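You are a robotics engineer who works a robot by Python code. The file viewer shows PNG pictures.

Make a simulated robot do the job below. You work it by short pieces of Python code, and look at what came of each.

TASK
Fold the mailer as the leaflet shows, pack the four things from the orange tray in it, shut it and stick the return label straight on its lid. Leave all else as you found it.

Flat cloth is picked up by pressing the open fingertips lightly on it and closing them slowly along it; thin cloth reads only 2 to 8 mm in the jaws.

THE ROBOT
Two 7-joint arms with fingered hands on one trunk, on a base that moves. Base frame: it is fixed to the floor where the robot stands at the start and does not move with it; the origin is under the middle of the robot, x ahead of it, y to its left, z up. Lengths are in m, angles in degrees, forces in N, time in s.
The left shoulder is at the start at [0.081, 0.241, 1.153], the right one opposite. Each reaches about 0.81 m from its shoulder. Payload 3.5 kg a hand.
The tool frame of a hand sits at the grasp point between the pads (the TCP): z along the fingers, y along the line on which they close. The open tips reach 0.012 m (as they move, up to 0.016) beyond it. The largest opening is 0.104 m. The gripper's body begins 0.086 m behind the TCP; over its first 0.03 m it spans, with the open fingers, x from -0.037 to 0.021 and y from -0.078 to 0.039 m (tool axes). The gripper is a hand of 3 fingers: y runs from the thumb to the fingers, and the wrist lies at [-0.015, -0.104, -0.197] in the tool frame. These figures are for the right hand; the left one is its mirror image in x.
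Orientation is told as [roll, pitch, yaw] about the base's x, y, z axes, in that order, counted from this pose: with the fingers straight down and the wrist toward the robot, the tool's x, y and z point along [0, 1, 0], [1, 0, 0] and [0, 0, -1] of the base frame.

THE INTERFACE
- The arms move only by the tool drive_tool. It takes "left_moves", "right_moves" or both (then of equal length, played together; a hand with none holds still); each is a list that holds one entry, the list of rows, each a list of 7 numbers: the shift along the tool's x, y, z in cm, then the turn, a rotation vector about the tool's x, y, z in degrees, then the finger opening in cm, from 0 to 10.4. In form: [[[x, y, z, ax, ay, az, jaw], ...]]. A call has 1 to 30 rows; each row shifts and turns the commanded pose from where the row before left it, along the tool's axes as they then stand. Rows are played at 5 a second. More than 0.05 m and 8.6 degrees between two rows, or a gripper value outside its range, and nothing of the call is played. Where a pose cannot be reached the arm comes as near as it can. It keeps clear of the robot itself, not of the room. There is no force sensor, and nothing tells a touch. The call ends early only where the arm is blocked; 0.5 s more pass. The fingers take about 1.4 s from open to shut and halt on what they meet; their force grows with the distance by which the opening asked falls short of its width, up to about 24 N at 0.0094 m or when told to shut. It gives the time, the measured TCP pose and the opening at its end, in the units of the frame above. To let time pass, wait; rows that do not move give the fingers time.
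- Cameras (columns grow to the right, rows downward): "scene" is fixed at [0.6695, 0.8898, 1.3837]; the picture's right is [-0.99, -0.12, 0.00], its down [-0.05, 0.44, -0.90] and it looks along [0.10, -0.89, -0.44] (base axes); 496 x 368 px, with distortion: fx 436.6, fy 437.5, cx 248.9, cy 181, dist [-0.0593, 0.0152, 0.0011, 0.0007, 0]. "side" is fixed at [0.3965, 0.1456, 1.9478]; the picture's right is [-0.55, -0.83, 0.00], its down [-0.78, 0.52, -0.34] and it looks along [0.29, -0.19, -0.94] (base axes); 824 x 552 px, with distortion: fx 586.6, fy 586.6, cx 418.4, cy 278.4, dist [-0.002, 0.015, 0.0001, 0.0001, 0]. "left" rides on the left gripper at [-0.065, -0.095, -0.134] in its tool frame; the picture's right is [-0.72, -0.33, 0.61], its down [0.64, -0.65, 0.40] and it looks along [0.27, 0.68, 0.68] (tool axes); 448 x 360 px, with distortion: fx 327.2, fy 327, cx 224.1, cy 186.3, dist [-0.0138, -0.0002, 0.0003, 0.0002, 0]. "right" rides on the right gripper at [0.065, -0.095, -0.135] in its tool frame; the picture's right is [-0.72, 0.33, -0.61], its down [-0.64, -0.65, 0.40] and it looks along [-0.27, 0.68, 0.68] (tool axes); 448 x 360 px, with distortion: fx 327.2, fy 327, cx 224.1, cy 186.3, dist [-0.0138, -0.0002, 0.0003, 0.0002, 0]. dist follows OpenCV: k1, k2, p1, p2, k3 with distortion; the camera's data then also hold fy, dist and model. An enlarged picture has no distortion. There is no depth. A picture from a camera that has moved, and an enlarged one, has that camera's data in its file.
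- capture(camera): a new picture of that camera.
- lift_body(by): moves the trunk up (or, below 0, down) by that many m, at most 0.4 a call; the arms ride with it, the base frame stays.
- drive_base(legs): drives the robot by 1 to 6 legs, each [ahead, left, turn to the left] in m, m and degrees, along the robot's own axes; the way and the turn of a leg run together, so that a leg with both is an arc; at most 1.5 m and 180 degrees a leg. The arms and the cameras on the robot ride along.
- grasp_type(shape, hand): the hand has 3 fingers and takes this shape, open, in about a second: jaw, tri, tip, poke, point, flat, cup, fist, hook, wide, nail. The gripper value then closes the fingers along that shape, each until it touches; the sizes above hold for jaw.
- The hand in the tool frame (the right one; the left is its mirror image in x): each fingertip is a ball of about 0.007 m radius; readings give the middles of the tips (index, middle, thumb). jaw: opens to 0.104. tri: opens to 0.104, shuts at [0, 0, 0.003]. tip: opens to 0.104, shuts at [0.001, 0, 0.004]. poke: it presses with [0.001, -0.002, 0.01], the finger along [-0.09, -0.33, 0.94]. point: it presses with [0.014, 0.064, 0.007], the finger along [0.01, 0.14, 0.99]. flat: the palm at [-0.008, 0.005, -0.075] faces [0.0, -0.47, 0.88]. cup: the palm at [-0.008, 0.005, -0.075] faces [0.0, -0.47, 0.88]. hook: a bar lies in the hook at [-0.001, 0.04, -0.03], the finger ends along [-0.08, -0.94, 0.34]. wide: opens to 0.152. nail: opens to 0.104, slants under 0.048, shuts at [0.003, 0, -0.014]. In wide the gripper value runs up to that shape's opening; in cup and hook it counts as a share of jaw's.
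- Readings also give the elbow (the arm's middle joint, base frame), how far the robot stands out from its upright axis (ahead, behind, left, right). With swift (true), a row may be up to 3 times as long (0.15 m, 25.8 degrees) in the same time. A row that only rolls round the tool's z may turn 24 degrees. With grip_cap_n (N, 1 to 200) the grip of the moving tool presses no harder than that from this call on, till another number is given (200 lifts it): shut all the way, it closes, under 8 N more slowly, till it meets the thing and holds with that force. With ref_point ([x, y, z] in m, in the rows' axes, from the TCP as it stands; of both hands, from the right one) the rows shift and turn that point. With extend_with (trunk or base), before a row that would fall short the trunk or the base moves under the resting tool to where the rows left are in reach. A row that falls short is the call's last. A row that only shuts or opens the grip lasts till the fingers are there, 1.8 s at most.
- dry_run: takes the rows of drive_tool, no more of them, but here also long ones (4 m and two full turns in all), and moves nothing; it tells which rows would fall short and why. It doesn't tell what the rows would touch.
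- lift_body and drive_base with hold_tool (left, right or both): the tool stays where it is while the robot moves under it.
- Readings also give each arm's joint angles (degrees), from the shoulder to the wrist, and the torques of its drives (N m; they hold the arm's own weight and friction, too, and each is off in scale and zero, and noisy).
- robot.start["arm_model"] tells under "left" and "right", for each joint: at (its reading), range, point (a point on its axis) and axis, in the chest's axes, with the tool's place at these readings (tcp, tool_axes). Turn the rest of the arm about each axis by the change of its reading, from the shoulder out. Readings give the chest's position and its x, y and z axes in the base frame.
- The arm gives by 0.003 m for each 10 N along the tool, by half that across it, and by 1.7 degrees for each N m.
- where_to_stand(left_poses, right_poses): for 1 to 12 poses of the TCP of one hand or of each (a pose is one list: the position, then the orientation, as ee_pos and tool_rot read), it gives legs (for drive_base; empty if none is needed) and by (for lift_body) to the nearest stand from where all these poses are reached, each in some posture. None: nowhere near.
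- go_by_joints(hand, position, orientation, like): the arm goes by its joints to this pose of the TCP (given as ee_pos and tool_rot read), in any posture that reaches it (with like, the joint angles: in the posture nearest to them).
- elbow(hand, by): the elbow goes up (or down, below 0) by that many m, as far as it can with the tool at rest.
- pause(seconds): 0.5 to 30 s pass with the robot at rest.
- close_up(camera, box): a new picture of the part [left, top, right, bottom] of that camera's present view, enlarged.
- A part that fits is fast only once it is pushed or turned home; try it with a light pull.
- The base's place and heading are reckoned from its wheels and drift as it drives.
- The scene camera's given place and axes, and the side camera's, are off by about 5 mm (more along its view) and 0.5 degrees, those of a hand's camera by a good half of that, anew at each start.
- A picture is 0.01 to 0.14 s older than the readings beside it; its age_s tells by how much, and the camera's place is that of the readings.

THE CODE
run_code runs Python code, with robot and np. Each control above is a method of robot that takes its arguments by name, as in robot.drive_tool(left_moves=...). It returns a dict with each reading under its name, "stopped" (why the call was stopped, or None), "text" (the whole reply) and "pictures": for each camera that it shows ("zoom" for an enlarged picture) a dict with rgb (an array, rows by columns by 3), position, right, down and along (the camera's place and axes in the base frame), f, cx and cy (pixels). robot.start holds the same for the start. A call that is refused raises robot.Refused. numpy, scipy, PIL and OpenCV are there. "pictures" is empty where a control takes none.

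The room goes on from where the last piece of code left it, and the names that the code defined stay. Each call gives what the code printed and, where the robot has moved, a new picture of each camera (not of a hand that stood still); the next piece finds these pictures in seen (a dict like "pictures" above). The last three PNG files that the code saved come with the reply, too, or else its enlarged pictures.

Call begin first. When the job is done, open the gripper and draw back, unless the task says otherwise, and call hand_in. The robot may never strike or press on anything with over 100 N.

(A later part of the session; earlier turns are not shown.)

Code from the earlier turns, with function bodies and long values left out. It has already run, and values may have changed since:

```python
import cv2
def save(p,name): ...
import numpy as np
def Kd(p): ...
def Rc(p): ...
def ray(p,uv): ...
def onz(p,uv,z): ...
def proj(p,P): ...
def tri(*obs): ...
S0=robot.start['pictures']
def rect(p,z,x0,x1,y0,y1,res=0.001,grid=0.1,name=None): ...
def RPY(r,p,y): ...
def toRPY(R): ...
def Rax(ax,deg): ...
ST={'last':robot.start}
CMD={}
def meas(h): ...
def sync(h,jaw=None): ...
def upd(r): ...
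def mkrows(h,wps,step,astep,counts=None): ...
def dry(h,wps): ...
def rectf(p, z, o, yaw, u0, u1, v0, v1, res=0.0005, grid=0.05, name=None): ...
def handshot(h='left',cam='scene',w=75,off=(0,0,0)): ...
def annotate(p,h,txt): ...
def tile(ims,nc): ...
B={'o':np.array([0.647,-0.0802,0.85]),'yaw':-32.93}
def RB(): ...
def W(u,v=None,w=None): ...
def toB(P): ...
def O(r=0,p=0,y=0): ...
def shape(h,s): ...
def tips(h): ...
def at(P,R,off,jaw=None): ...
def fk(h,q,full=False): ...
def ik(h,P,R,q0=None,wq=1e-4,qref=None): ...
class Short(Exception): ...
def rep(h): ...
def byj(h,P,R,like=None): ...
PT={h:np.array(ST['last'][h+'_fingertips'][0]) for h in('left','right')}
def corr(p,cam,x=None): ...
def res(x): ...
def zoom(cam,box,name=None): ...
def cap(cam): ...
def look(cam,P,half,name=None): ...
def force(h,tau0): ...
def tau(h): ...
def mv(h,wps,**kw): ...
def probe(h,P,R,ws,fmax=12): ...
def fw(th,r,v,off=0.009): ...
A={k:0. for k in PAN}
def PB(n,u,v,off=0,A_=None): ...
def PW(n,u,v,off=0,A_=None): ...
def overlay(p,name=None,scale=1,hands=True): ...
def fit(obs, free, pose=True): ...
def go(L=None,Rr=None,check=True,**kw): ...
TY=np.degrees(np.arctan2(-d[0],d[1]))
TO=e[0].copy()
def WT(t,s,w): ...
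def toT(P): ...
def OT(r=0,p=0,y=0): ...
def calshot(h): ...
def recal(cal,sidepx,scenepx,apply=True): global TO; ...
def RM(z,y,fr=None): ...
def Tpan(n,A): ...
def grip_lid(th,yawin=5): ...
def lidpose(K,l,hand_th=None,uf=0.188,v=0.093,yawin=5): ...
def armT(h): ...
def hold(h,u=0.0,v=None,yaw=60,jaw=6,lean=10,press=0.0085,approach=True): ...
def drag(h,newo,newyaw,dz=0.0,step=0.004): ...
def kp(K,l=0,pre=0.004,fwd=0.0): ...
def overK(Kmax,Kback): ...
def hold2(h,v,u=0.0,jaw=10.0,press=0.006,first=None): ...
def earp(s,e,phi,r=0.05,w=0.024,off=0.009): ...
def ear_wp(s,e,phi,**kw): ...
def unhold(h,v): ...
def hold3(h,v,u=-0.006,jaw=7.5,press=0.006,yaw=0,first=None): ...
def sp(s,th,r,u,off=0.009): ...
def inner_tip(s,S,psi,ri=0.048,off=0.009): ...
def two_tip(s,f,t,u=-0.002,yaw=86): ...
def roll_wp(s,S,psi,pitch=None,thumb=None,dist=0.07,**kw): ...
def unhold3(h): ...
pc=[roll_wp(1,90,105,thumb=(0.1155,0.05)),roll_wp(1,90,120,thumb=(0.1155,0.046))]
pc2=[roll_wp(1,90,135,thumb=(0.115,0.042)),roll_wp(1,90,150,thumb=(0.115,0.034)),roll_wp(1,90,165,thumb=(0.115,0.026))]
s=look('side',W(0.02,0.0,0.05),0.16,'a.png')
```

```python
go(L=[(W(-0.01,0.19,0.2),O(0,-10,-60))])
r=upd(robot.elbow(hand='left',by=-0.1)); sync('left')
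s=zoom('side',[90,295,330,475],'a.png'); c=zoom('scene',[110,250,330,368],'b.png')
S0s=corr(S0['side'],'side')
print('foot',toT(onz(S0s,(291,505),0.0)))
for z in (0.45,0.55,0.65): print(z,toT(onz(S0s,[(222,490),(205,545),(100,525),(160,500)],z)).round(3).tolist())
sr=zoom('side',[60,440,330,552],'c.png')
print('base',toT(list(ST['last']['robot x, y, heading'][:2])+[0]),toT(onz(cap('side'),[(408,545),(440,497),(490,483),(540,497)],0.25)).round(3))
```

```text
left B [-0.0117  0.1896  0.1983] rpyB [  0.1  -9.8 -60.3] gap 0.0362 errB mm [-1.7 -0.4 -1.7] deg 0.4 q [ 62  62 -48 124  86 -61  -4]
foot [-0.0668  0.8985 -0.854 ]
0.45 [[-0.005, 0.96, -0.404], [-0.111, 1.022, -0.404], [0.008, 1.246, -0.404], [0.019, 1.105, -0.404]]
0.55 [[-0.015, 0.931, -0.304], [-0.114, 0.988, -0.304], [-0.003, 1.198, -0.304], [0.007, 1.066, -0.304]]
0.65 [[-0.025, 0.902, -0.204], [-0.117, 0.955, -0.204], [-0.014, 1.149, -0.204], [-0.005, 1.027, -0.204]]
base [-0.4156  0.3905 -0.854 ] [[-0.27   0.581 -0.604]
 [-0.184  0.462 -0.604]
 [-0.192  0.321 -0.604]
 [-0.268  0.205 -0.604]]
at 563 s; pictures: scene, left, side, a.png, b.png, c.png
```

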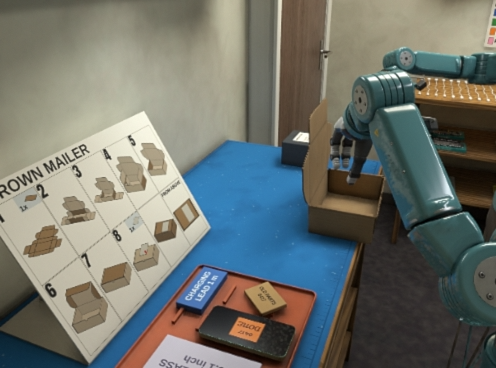

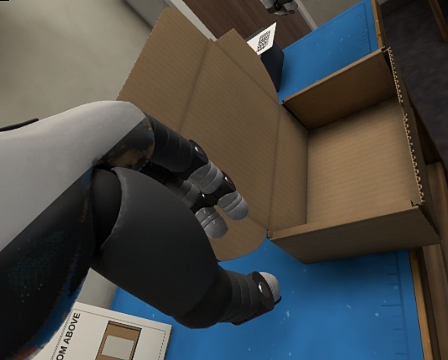

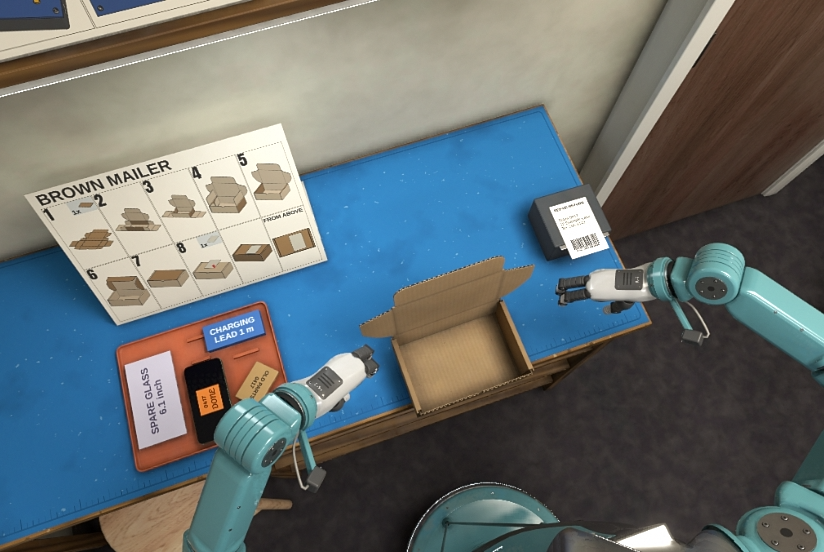

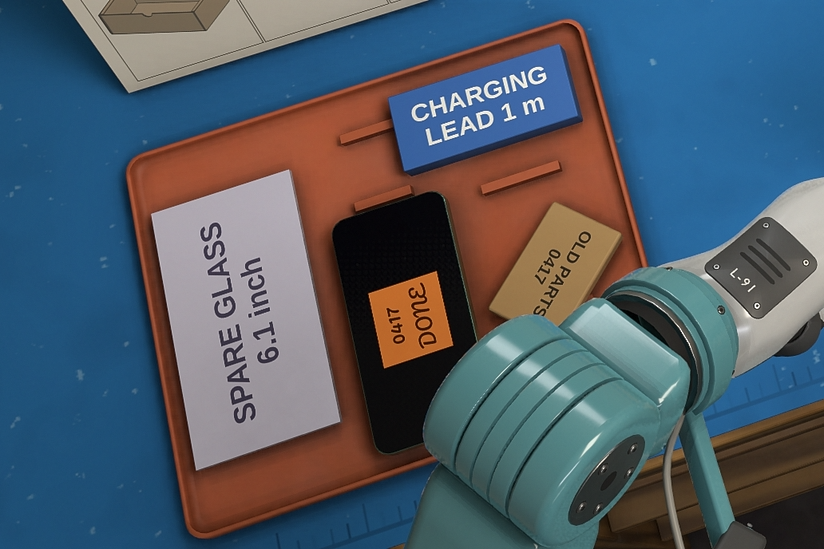

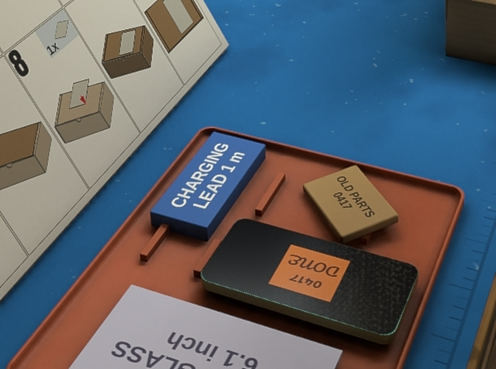

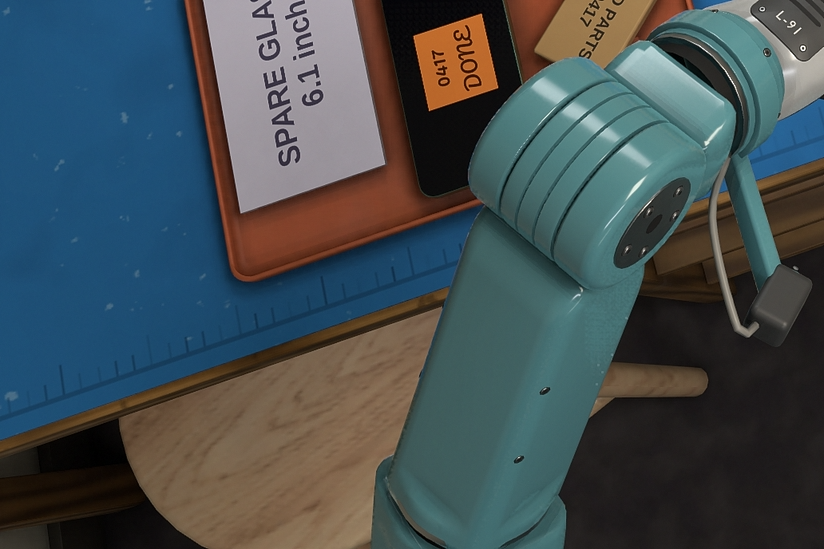

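```python
def grab_box(w=0.04,cap_=10):
    go(L=[(W(0,0.104,0.11),O(0,0,-88),3.5)],Rr=[(W(0,-0.104,0.11),O(0,0,88),3.5)])
    go(L=[(W(0,0.104,w),O(0,0,-90),3.5)],Rr=[(W(0,-0.104,w),O(0,0,90),3.5)],step=0.015)
    go(L=[(None,None,0)],Rr=[(None,None,0)],grip_cap_n=cap_)
def carry_box(newo,newyaw,w=0.04,lift=0.006):
    up=np.array([0,0,lift]); wl=[(CMD['left'][0]+up,None)]; wr=[(CMD['right'][0]+up,None)]
    B['o']=np.array(newo); B['yaw']=newyaw
    wl+=[(W(0,0.104,w)+up,O(0,0,-90)),(W(0,0.104,w-0.001),None)]; wr+=[(W(0,-0.104,w)+up,O(0,0,90)),(W(0,-0.104,w-0.001),None)]
    go(L=wl,Rr=wr,step=0.008,astep=2)
def drop_box():
    go(L=[(None,None,3.5)],Rr=[(None,None,3.5)])
    go(L=[(W(0,0.104,0.11),None),(W(-0.02,0.18,0.14),O(0,-5,-60))],Rr=[(W(0,-0.104,0.11),None),(W(-0.02,-0.18,0.14),O(0,-5,60))],step=0.02)
grab_box(); carry_box(WT(0.09,0.49,0),TY); drop_box()
s=look('side',W(0.02,0.0,0.05),0.16); overlay(s,'a.png');
```

```text
left B [-0.0002  0.1021  0.111 ] rpyB [ -0.1   0.1 -88.2] gap 0.0362 errB mm [-0.2 -1.9  1. ] deg 0.3 q [ 52  26 -39 103  74 -89 -33]
right B [ 0.0006 -0.1056  0.1078] rpyB [-0.2  0.3 88.3] gap 0.0374 errB mm [ 0.6 -1.6 -2.2] deg 0.4 q [ 64  41 -57 101  91 -75 -40]
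left B [0.0003 0.1033 0.0398] rpyB [  0.1   0.2 -89.9] gap 0.0362 errB mm [ 0.3 -0.7 -0.2] deg 0.2 q [ 45  26 -41  98  71 -82 -43]
right B [-0.0013 -0.1041  0.0373] rpyB [ 0.2  0.3 90. ] gap 0.0349 errB mm [-1.3 -0.1 -2.7] deg 0.4 q [ 58  39 -60  95  88 -70 -48]
left B [0.0003 0.1032 0.0401] rpyB [  0.1   0.2 -89.9] gap 0.0056 errB mm [ 0.3 -0.8  0.1] deg 0.2 q [ 45  26 -41  98  71 -82 -43]
right B [-0.0005 -0.1054  0.0386] rpyB [ 0.2  0.3 90.1] gap 0.0062 errB mm [-0.5 -1.4 -1.4] deg 0.4 q [ 58  39 -60  95  88 -70 -49]
left B [-0.0001  0.1037  0.0412] rpyB [  0.1   0.1 -89.9] gap 0.007 errB mm [-0.1 -0.3  2.2] deg 0.2 q [ 50  33 -35  79  81 -87 -65]
right B [-0.0002 -0.1031  0.0378] rpyB [ 0.   0.  90.2] gap 0.0055 errB mm [-0.2  0.9 -1.2] deg 0.2 q [ 65  17 -64  75  82 -68 -45]
left B [0.0007 0.1032 0.0376] rpyB [  0.1   0.1 -89.9] gap 0.0356 errB mm [ 0.7 -0.8 -1.4] deg 0.2 q [ 50  33 -35  79  81 -87 -64]
right B [-0.0015 -0.1033  0.0348] rpyB [ 0.1  0.1 90.2] gap 0.034 errB mm [-1.5  0.7 -4.2] deg 0.3 q [ 65  17 -64  75  82 -68 -45]
left B [-0.0192  0.1798  0.1405] rpyB [ -0.2  -4.9 -60. ] gap 0.0359 errB mm [ 0.8 -0.2  0.5] deg 0.2 q [ 41  50 -18 102  84 -81 -33]
right B [-0.0192 -0.1794  0.137 ] rpyB [ 0.  -4.9 60. ] gap 0.0339 errB mm [ 0.8  0.6 -3. ] deg 0.1 q [ 64  39 -57 110  70 -66   0]
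at 577 s; pictures: scene, right, left, side, a.png
```

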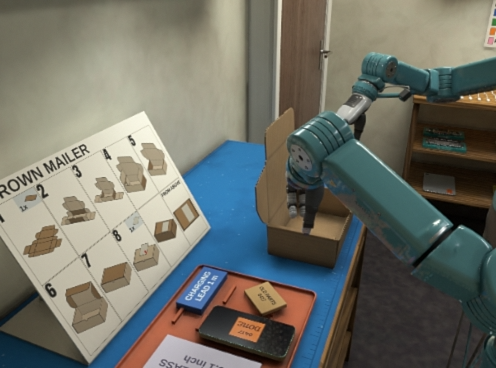

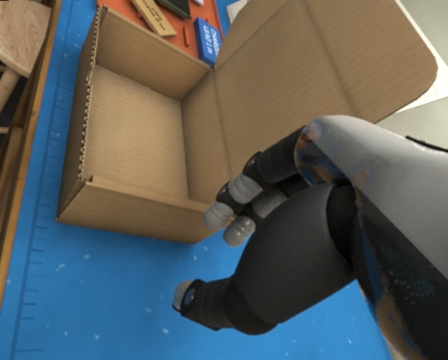

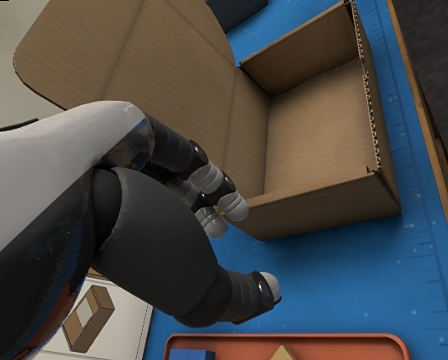

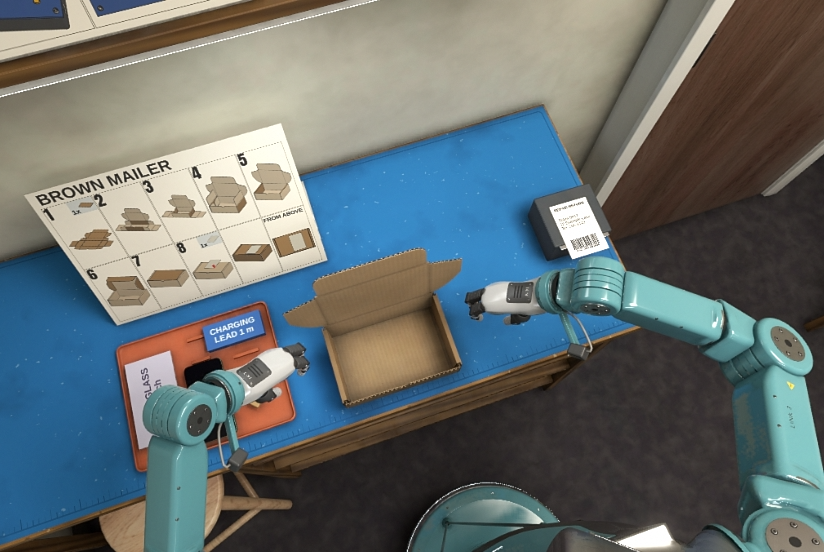

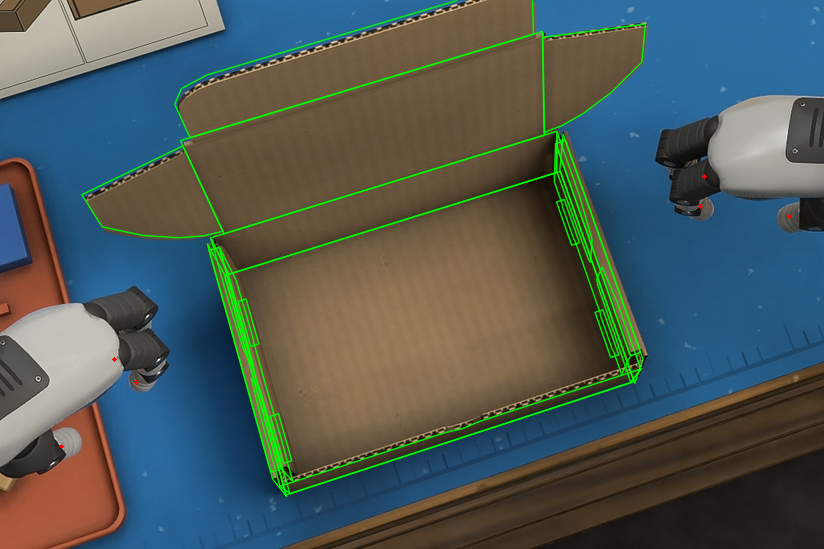

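```python
go(Rr=[(WT(-0.02,0.06,0.15),OT(0,-10,45))],L=[(WT(0.03,0.6,0.15),OT(0,-10,-40))])
r=upd(robot.drive_base(legs=[[0.025,0.21,0]])); print(r['stopped'],r['robot x, y, heading'],toT(list(r['robot x, y, heading'][:2])+[0.854])); sync('left'); sync('right')
shape('left','point'); cal=[];ims=[]
for P in [(0.16,0.80,0.12),(0.16,0.68,0.12),(0.07,0.52,0.14)]:
    go(L=[at(WT(*P),OT(0,-30,-8),PT['left'])]); upd(robot.pause(seconds=0.5)); calshot('left')
save(tile(ims,2),'a.png')
```

```text
left B [-0.0604  0.1112  0.15  ] rpyB [ -0.1 -10.  -40.2] gap 0.0359 errB mm [-0.4  1.2  0. ] deg 0.2 q [ 29  50 -16 129  62 -74   6]
right B [-0.108  -0.4296  0.15  ] rpyB [ -0.2 -10.1  45.1] gap 0.0339 errB mm [2.  0.4 0. ] deg 0.2 q [ 42 100 -50 125 113 -30 -33]
None [0.1911, 0.2854, -16.0] [-0.3899  0.6023  0.    ]
left B [0.0178 0.3321 0.0901] rpyB [  0.  -30.2  -7.9] gap 0.0002 errB mm [-0.9  1.3  1.1] deg 0.2 q [  6  29 -14 129   5 -55  26]
left B [0.0182 0.2105 0.09  ] rpyB [  0.3 -30.1  -8. ] gap 0.0002 errB mm [-0.5 -0.3  1. ] deg 0.3 q [ 13  11 -30 125 -16 -64  28]
DRY left left hand would fall short: row 1 (row 1: the arm would meet the robot's body; short by 0.024 m and 0.0 degrees; the last pose is in reach with the trunk moved by 0.05 m; with extend_with the robot looks for a place from which the rows are in reach)
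left fingertips at the last pose, as now bent (base frame): [[0.609, 0.078, 0.995], [0.538, 0.136, 1.01], [0.571, 0.092, 1.003]]
Traceback (most recent call last):
  File "code95", line 6, in <module>
    go(L=[at(WT(*P),OT(0,-30,-8),PT['left'])]); upd(robot.pause(seconds=0.5)); calshot('left')
    ~~^^^^^^^^^^^^^^^^^^^^^^^^^^^^^^^^^^^^^^^^
  File "code30", line 12, in go
    print('DRY',h,t); raise Short()
                      ^^^^^^^^^^^^^
Short
at 586 s; pictures: scene, right, left, side, 756_zoom.png, 760_zoom.png, 761_zoom.png
```

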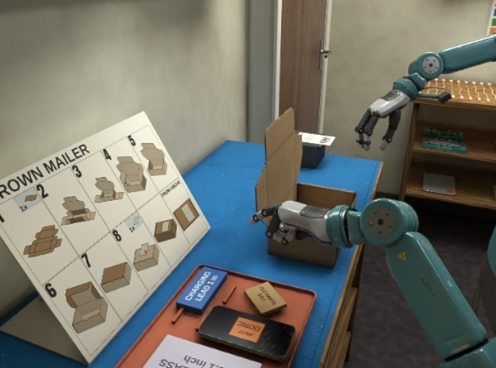

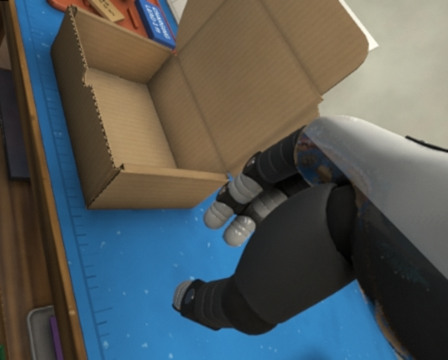

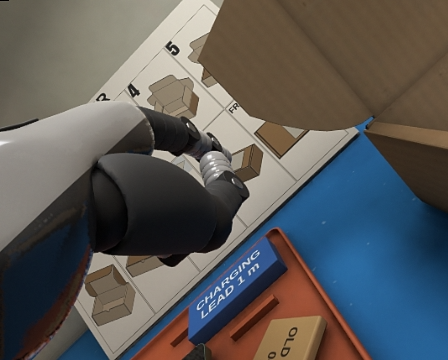

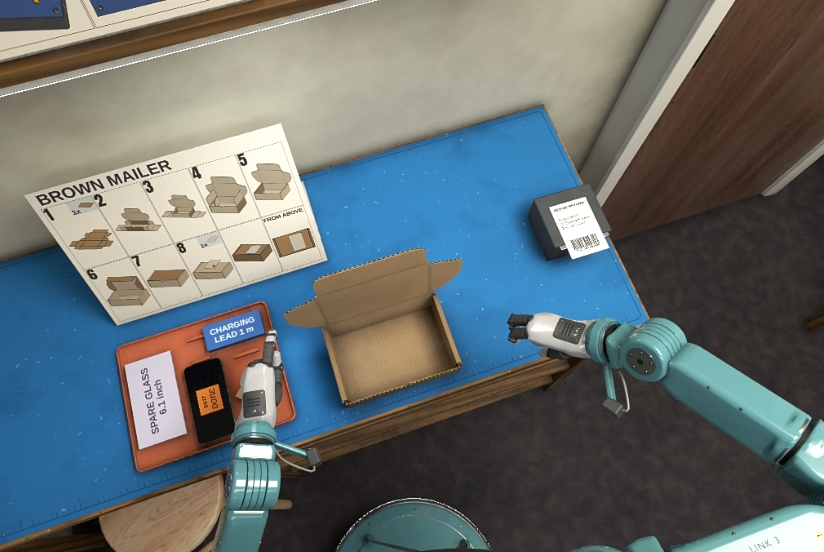

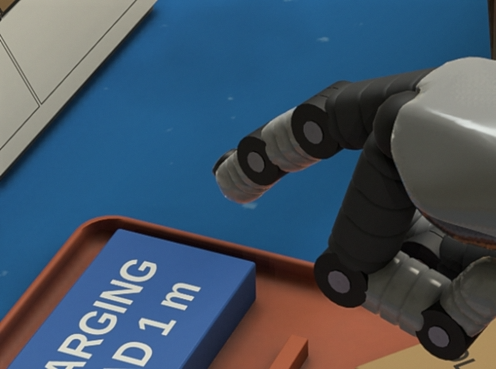

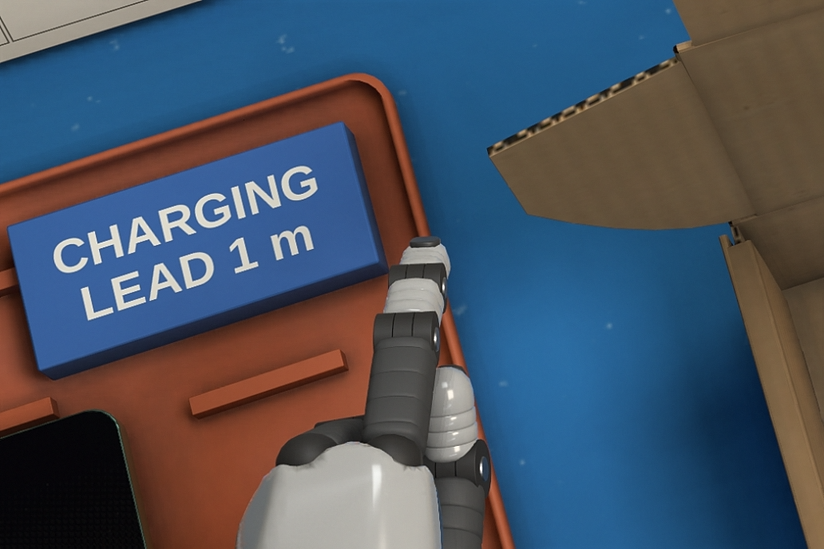

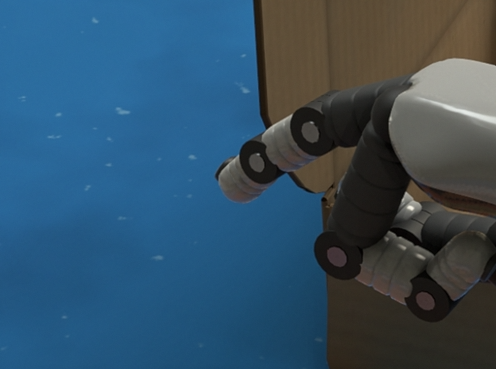

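```python
save(tile(ims,4),'a.png')
go(L=[(WT(0.05,0.69,0.16),OT(0,-10,-15))]); shape('left','jaw')
go(L=[(WT(0.04,0.62,0.17),OT(0,0,-10),6)])
s=zoom('side',[105,295,305,475],'b.png'); c=zoom('scene',[110,250,330,368],'c.png')
```

```text
left B [-0.0405  0.2012  0.1596] rpyB [ -0.2 -10.2 -15.1] gap 0.0002 errB mm [-0.5  1.2 -0.4] deg 0.3 q [  35   12  -32  135    9 -107   27]
left B [-0.0506  0.1307  0.1683] rpyB [  0.3   0.  -10. ] gap 0.0648 errB mm [-0.6  0.7 -1.7] deg 0.3 q [  60   11  -56  122   26 -115   59]
at 590 s; pictures: scene, left, side, a.png, b.png, c.png
```

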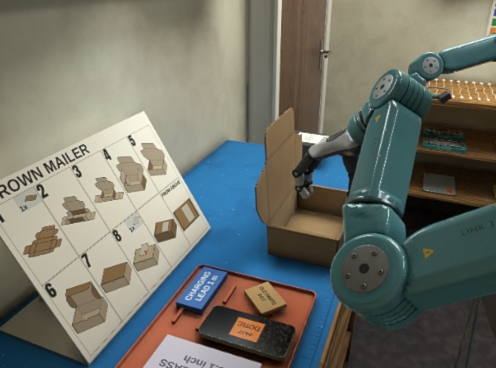

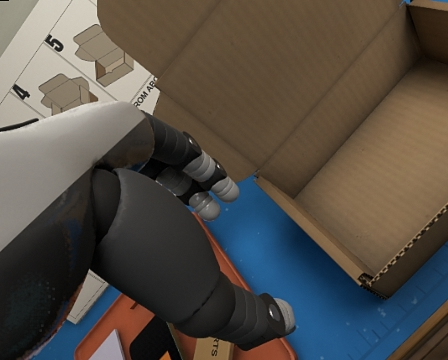

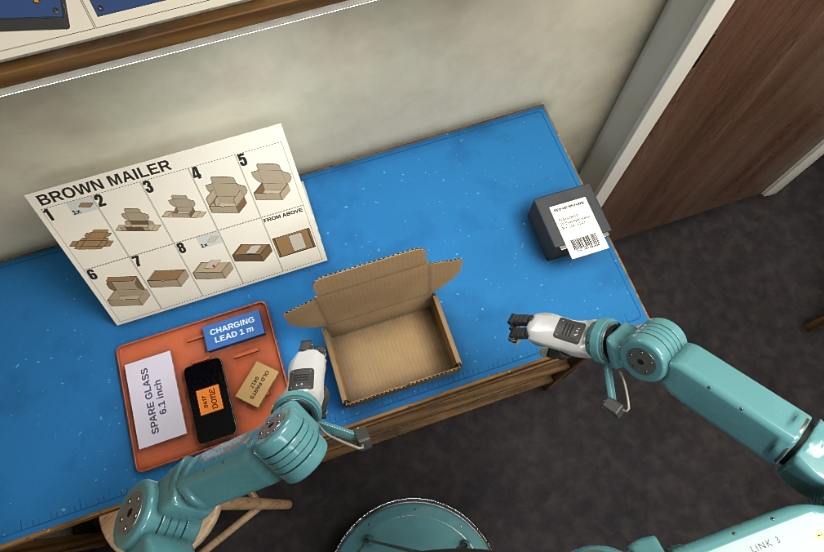

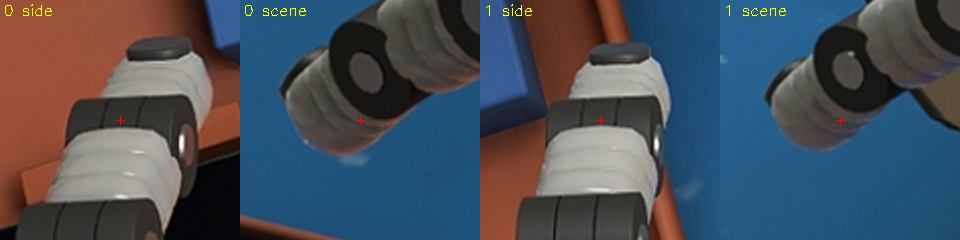

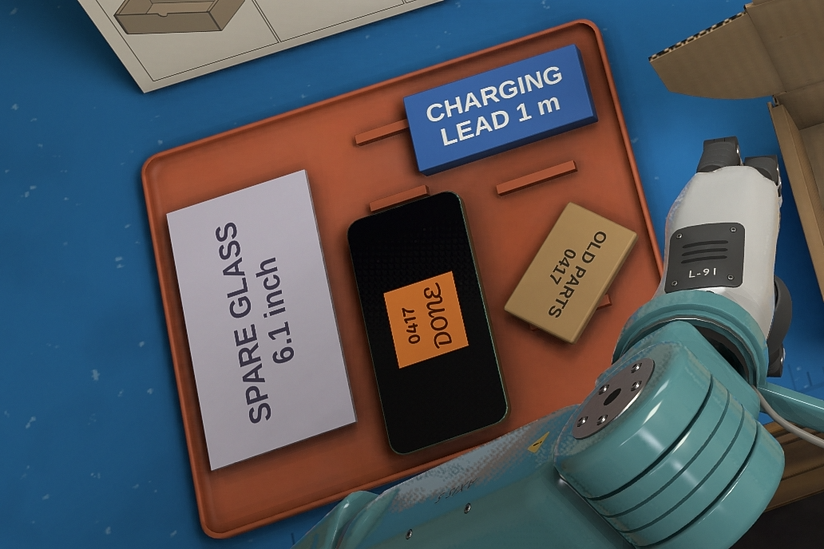

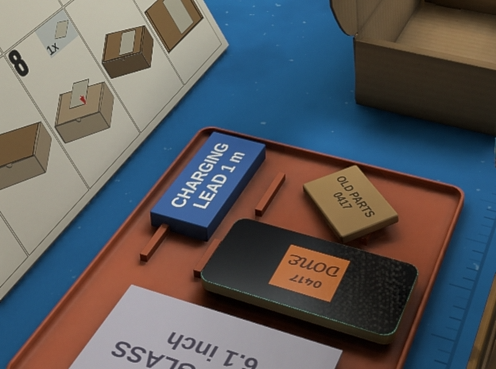

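```python
recal(cal,[(161,92),(142,96)],[(92,107),(93,109)])
s=zoom('side',[105,295,305,475]); c=zoom('scene',[110,250,330,368])
for nm,a_,b_ in [('lead a',(575,44),(216,131)),('lead b',(595,109),(267,143)),('lead c',(403,95),(149,211)),('lead d',(418,161),(207,226)),('lead d low',(421,174),(209,239)),('parts a',(568,202),(303,185)),('parts b',(636,233),(354,165)),('parts c',(572,338),(397,215)),('parts d',(505,307),(343,237)),('glass a',(305,169),(133,285)),('glass b',(356,420),(341,351)),('note a',(384,292),(270,283)),('note b',(453,271),(290,245)),('note c',(467,347),(349,261)),('note d',(398,368),(331,302)),('rib',(573,160),(279,172))]:
    X,er=tri((s,a_),(c,b_)); print(nm,toT(X),er)
rectf(s,0.854+0.018,TO,TY,0.0,0.3,0.66,1.02,res=0.0004,grid=0.02,name='a.png');
```

```text
left [ 4.9 -4.9 -3.2] [0.0016, 0.0016]
left [ 4.4 -3.3 -1.5] [0.0014, 0.0014]
lead a [0.2514 0.7067 0.0167] [0.0009, 0.0009]
lead b [0.2051 0.7039 0.0159] [0.0006, 0.0006]
lead c [0.253  0.816  0.0146] [0.0012, 0.0012]
lead d [0.2056 0.8141 0.0155] [0.0015, 0.0015]
lead d low [0.2016 0.8169 0.0056] [0.0002, 0.0002]
parts a [0.157  0.7344 0.008 ] [0.001, 0.001]
parts b [0.1251 0.6988 0.0116] [0.0015, 0.0015]
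parts c [0.073  0.7483 0.0161] [0.0, 0.0]
parts d [0.1043 0.7831 0.0124] [0.0002, 0.0002]
glass a [0.2264 0.8832 0.0099] [0.0009, 0.0009]
glass b [0.068  0.8805 0.0091] [0.0009, 0.0009]
note a [0.1347 0.8492 0.0154] [0.0003, 0.0003]
note b [0.1359 0.8081 0.0143] [0.0015, 0.0015]
note c [0.0886 0.8086 0.0161] [0.0016, 0.0016]
note d [0.0879 0.8495 0.0157] [0.0004, 0.0004]
rib [0.1822 0.726  0.0072] [0.0012, 0.0012]
at 590 s; pictures: a.png
```

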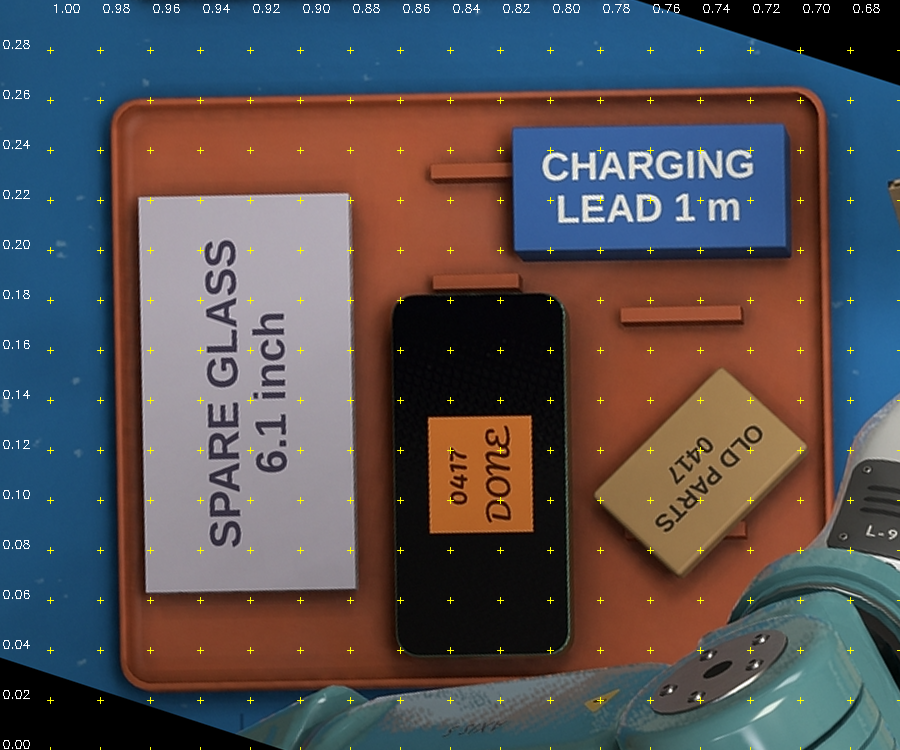

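```python
go(L=[(WT(0.08,0.72,0.15),OT(0,0,-45),8),(WT(0.11,0.83,0.09),OT(0,0,-89.5),9)])
c=cap('left'); save(cv2.resize(c['rgb'],None,fx=2,fy=2,interpolation=cv2.INTER_CUBIC),'a.png')
go(L=[(WT(0.13,0.9,0.07),OT(0,-10,-60),9)])
c2=cap('left'); save(cv2.resize(c2['rgb'],None,fx=2,fy=2,interpolation=cv2.INTER_CUBIC),'b.png')
```

```text
left B [0.0196 0.3411 0.0897] rpyB [  0.4  -0.4 -89.7] gap 0.0902 errB mm [-0.4  1.1 -0.3] deg 0.6 q [ 57  42 -42  84  92 -86 -62]
left B [0.0395 0.4116 0.0701] rpyB [ -0.2 -10.  -60.2] gap 0.0902 errB mm [-0.5  1.6  0.1] deg 0.3 q [ 41  53 -30  87  95 -65 -51]
at 594 s; pictures: scene, left, side, a.png, b.png
```

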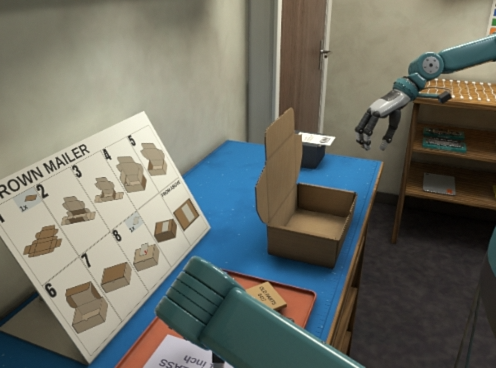

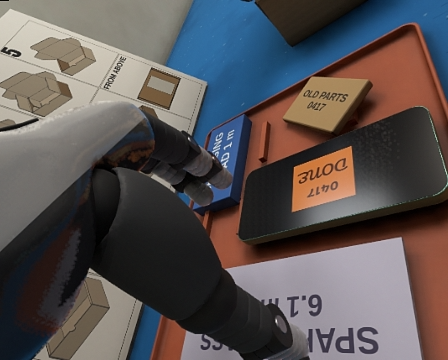

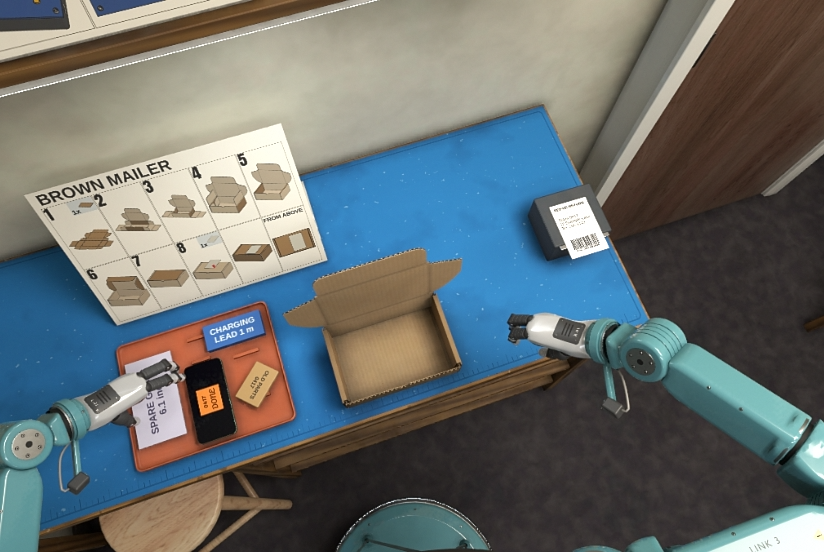

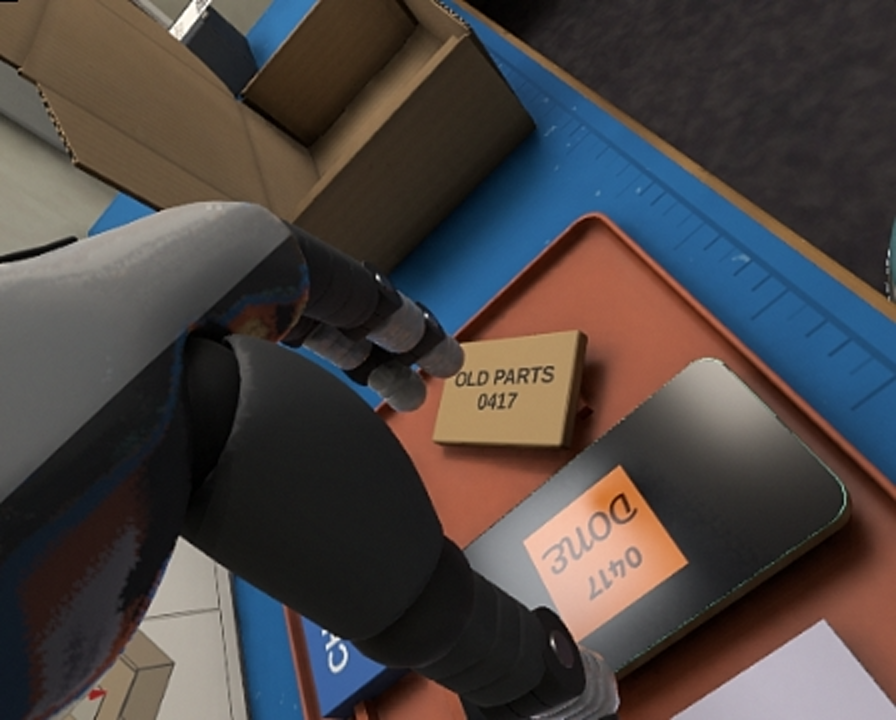

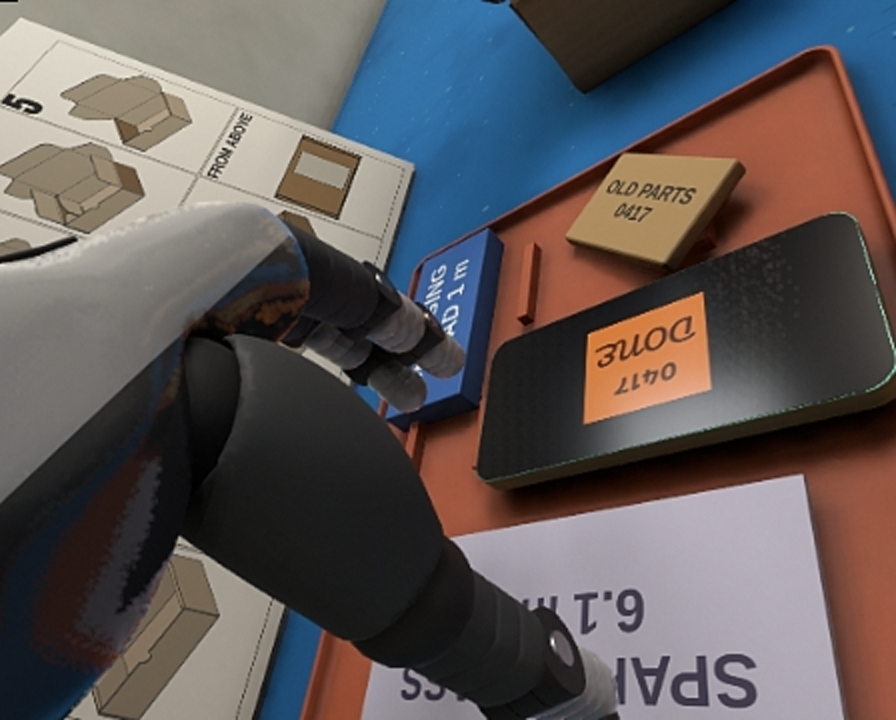

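```python
Rp=OT(0,0,-89.5)
go(L=[(WT(0.128,0.828,0.06),Rp,7.6),(WT(0.128,0.828,0.032),Rp,7.6)],step=0.012); upd(robot.pause(seconds=0.5)); t0=tau('left'); print(toT(tips('left')))
look('side',WT(0.12,0.83,0.015),0.07,'a.png')
go(L=[(WT(0.128,0.828,0.019),Rp,7.6)],step=0.004); print(force('left',t0),toT(tips('left')))
look('left',WT(0.12,0.83,0.015),0.07,'b.png'); look('scene',WT(0.12,0.83,0.015),0.07,'c.png');
```

```text
left B [0.0376 0.3368 0.0323] rpyB [  0.   -0.2 -89.4] gap 0.0784 errB mm [-0.4 -1.2  0.3] deg 0.2 q [ 55  37 -43  74  88 -83 -69]
[[0.1223 0.7812 0.0289]
 [0.1393 0.7821 0.0282]
 [0.1265 0.8724 0.0299]]
left B [0.0364 0.3373 0.0188] rpyB [ -0.1  -0.2 -89.4] gap 0.0784 errB mm [-1.6 -0.7 -0.2] deg 0.3 q [ 54  37 -43  72  88 -82 -71]
[-0.3  0.2  0.6] [[0.1212 0.7817 0.0154]
 [0.1382 0.7826 0.0146]
 [0.1254 0.873  0.0164]]
at 598 s; pictures: scene, left, side, a.png, b.png, c.png
```

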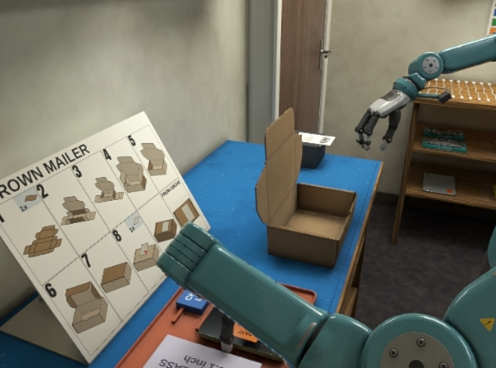

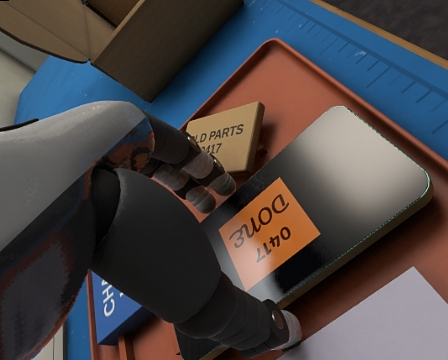

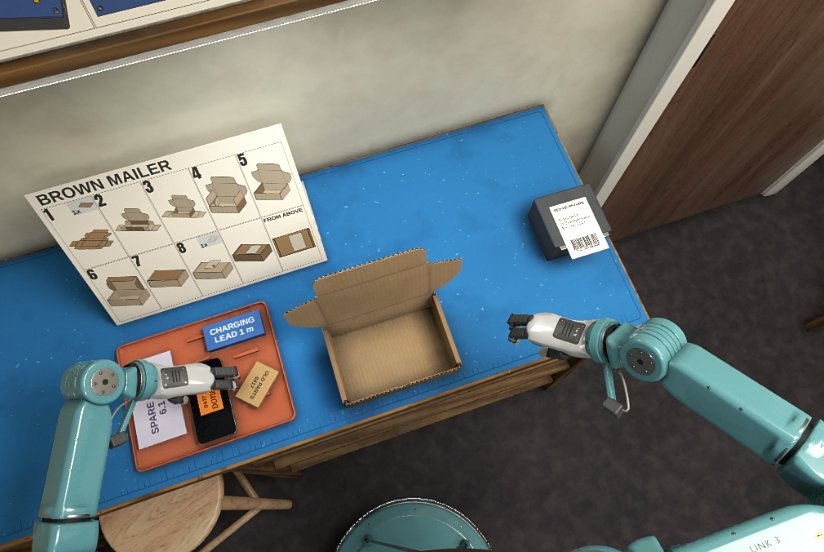

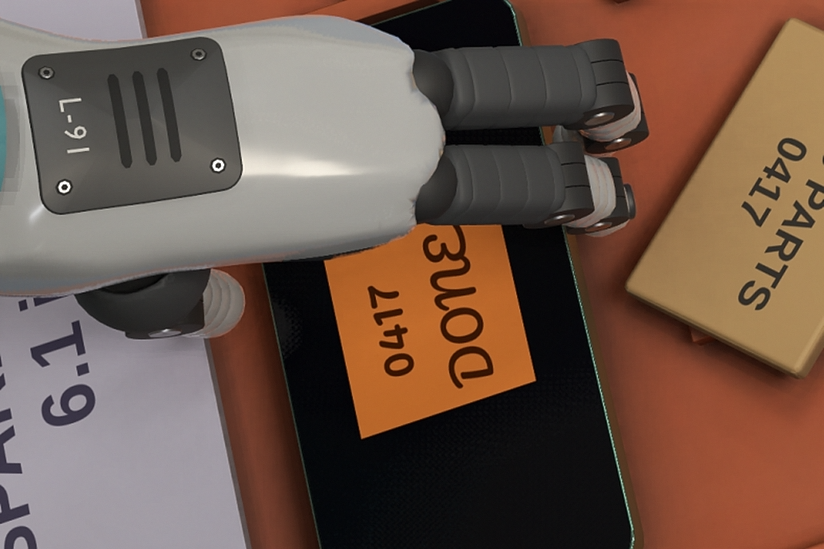

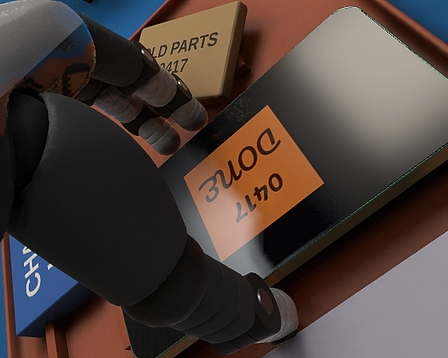

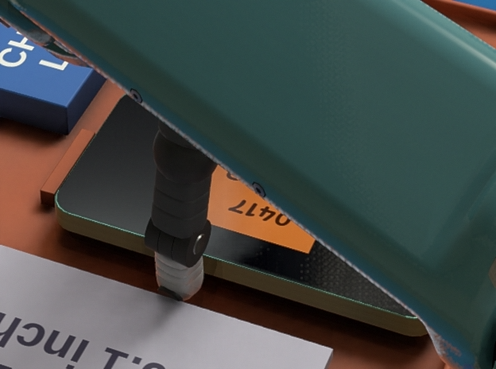

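```python
import inspect
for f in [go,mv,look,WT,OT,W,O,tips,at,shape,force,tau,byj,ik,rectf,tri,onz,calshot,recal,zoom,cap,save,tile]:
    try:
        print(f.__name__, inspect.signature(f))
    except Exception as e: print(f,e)
rep()
print(B, A)
save(cap('side'),'a'); save(cap('left'),'b'); save(cap('scene'),'c')
```

```text
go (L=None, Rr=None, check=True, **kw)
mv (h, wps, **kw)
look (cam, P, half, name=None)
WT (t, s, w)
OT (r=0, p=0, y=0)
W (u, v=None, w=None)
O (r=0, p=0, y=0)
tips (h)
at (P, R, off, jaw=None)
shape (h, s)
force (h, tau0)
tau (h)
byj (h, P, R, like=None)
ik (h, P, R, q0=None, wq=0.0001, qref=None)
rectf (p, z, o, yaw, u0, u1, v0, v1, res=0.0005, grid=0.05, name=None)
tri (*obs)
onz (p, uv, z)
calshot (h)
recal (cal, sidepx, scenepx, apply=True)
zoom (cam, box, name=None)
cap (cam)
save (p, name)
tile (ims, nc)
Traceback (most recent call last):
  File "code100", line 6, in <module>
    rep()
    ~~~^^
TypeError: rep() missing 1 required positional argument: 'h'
at 598 s; pictures: none, as the robot has not moved
```

```python
rep('left'); rep('right')
print(B, A)
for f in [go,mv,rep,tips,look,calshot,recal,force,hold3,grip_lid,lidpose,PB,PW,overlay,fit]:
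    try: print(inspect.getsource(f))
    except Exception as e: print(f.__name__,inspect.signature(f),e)
save(cap('side'),'a'); save(cap('left'),'b'); save(cap('scene'),'c')
```

```text
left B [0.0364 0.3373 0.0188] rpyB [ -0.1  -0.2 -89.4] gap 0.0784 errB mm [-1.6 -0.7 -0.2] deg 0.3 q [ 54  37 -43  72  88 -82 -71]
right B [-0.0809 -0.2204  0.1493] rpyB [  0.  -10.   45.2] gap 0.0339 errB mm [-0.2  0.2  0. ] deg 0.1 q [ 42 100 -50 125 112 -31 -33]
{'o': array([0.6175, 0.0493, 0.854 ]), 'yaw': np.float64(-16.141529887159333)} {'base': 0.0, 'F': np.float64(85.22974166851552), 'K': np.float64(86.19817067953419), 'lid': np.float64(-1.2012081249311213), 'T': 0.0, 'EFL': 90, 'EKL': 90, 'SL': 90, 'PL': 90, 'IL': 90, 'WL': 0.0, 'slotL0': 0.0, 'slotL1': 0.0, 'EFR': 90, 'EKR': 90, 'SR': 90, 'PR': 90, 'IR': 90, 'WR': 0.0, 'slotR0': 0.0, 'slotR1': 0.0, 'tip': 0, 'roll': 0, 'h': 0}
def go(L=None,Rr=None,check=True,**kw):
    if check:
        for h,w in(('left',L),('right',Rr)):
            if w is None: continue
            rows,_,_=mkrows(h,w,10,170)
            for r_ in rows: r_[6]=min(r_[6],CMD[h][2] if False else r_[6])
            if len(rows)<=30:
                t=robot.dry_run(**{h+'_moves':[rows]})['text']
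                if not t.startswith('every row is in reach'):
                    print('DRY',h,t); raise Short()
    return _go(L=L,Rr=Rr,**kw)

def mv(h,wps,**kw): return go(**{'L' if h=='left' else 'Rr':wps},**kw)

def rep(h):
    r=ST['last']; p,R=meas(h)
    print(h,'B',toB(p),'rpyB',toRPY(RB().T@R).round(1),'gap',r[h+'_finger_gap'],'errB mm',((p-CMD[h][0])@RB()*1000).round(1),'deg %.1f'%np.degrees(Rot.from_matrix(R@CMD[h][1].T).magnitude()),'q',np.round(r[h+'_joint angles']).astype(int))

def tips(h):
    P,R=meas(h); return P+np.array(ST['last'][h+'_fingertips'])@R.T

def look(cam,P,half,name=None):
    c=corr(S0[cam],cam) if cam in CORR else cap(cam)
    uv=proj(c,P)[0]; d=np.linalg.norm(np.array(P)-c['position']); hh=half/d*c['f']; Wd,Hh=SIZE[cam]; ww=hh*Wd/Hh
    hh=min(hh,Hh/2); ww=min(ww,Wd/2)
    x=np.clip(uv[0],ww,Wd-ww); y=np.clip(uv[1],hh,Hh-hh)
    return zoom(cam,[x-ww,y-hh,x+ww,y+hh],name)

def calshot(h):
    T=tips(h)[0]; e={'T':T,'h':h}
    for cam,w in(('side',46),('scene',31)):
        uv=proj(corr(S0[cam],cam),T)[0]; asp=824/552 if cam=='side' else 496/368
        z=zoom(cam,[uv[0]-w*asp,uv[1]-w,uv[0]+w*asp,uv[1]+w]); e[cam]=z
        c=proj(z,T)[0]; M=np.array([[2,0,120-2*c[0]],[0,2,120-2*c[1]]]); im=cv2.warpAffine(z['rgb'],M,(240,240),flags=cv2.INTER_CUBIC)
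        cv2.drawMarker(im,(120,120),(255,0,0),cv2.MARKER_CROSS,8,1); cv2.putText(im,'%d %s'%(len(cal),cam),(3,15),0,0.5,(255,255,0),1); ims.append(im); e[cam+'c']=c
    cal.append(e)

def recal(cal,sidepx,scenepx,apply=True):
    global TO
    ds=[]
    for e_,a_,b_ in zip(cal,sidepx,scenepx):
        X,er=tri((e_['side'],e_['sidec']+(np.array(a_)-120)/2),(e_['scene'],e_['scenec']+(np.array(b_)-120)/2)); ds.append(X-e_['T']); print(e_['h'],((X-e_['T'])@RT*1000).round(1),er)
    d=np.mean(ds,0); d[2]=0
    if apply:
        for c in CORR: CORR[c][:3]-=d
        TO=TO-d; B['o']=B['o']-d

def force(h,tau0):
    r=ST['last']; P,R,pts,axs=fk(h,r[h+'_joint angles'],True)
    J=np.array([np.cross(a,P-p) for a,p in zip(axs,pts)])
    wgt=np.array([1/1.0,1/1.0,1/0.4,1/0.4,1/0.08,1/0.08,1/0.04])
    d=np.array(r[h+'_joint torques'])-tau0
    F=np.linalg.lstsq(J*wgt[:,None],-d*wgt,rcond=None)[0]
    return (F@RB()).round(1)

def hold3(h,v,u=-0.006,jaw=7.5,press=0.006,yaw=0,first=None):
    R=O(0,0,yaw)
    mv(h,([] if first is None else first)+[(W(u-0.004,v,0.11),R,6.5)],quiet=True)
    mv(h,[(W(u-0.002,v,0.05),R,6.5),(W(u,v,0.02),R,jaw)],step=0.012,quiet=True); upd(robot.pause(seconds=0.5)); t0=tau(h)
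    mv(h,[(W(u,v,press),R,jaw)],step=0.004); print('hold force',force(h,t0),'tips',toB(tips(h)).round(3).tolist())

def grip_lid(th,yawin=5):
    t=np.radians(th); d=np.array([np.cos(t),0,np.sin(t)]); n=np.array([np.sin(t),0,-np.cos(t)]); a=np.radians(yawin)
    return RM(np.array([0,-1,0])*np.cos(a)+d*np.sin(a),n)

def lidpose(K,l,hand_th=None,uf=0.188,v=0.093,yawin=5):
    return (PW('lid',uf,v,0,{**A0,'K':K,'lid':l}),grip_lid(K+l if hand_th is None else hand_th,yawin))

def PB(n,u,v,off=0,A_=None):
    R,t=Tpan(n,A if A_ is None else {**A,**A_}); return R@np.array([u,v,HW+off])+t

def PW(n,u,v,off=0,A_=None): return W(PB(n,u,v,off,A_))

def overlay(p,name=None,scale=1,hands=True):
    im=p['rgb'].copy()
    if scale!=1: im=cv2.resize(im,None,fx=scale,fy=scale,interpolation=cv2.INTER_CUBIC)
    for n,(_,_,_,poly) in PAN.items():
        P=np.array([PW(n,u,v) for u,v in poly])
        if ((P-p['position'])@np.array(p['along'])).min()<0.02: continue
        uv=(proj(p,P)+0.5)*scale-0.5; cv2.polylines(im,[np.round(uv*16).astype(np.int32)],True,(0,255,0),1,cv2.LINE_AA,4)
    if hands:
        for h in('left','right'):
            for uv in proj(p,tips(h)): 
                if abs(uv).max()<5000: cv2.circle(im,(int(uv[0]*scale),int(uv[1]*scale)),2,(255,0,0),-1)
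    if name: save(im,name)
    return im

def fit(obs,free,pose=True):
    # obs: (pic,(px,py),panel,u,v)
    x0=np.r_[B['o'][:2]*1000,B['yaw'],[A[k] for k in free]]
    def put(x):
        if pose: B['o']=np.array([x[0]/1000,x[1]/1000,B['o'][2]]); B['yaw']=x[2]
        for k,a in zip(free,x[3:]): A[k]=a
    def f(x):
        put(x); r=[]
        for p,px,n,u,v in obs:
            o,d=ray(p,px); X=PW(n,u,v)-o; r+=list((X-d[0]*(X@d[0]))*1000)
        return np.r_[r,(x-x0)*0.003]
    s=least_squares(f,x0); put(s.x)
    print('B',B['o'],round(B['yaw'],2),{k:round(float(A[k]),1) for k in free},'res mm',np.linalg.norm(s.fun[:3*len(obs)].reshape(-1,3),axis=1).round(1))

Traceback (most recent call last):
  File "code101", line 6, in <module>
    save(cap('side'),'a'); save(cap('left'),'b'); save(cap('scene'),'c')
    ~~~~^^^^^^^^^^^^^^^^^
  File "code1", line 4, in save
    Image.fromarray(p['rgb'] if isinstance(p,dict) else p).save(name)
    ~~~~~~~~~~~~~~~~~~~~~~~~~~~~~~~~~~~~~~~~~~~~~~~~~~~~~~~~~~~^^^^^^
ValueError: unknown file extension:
at 598 s; pictures: none, as the robot has not moved
```

```python
save(cap('side'),'a.png'); save(cap('left'),'b.png'); save(cap('scene'),'c.png')
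```

```text
at 598 s; pictures: a.png, b.png, c.png
```

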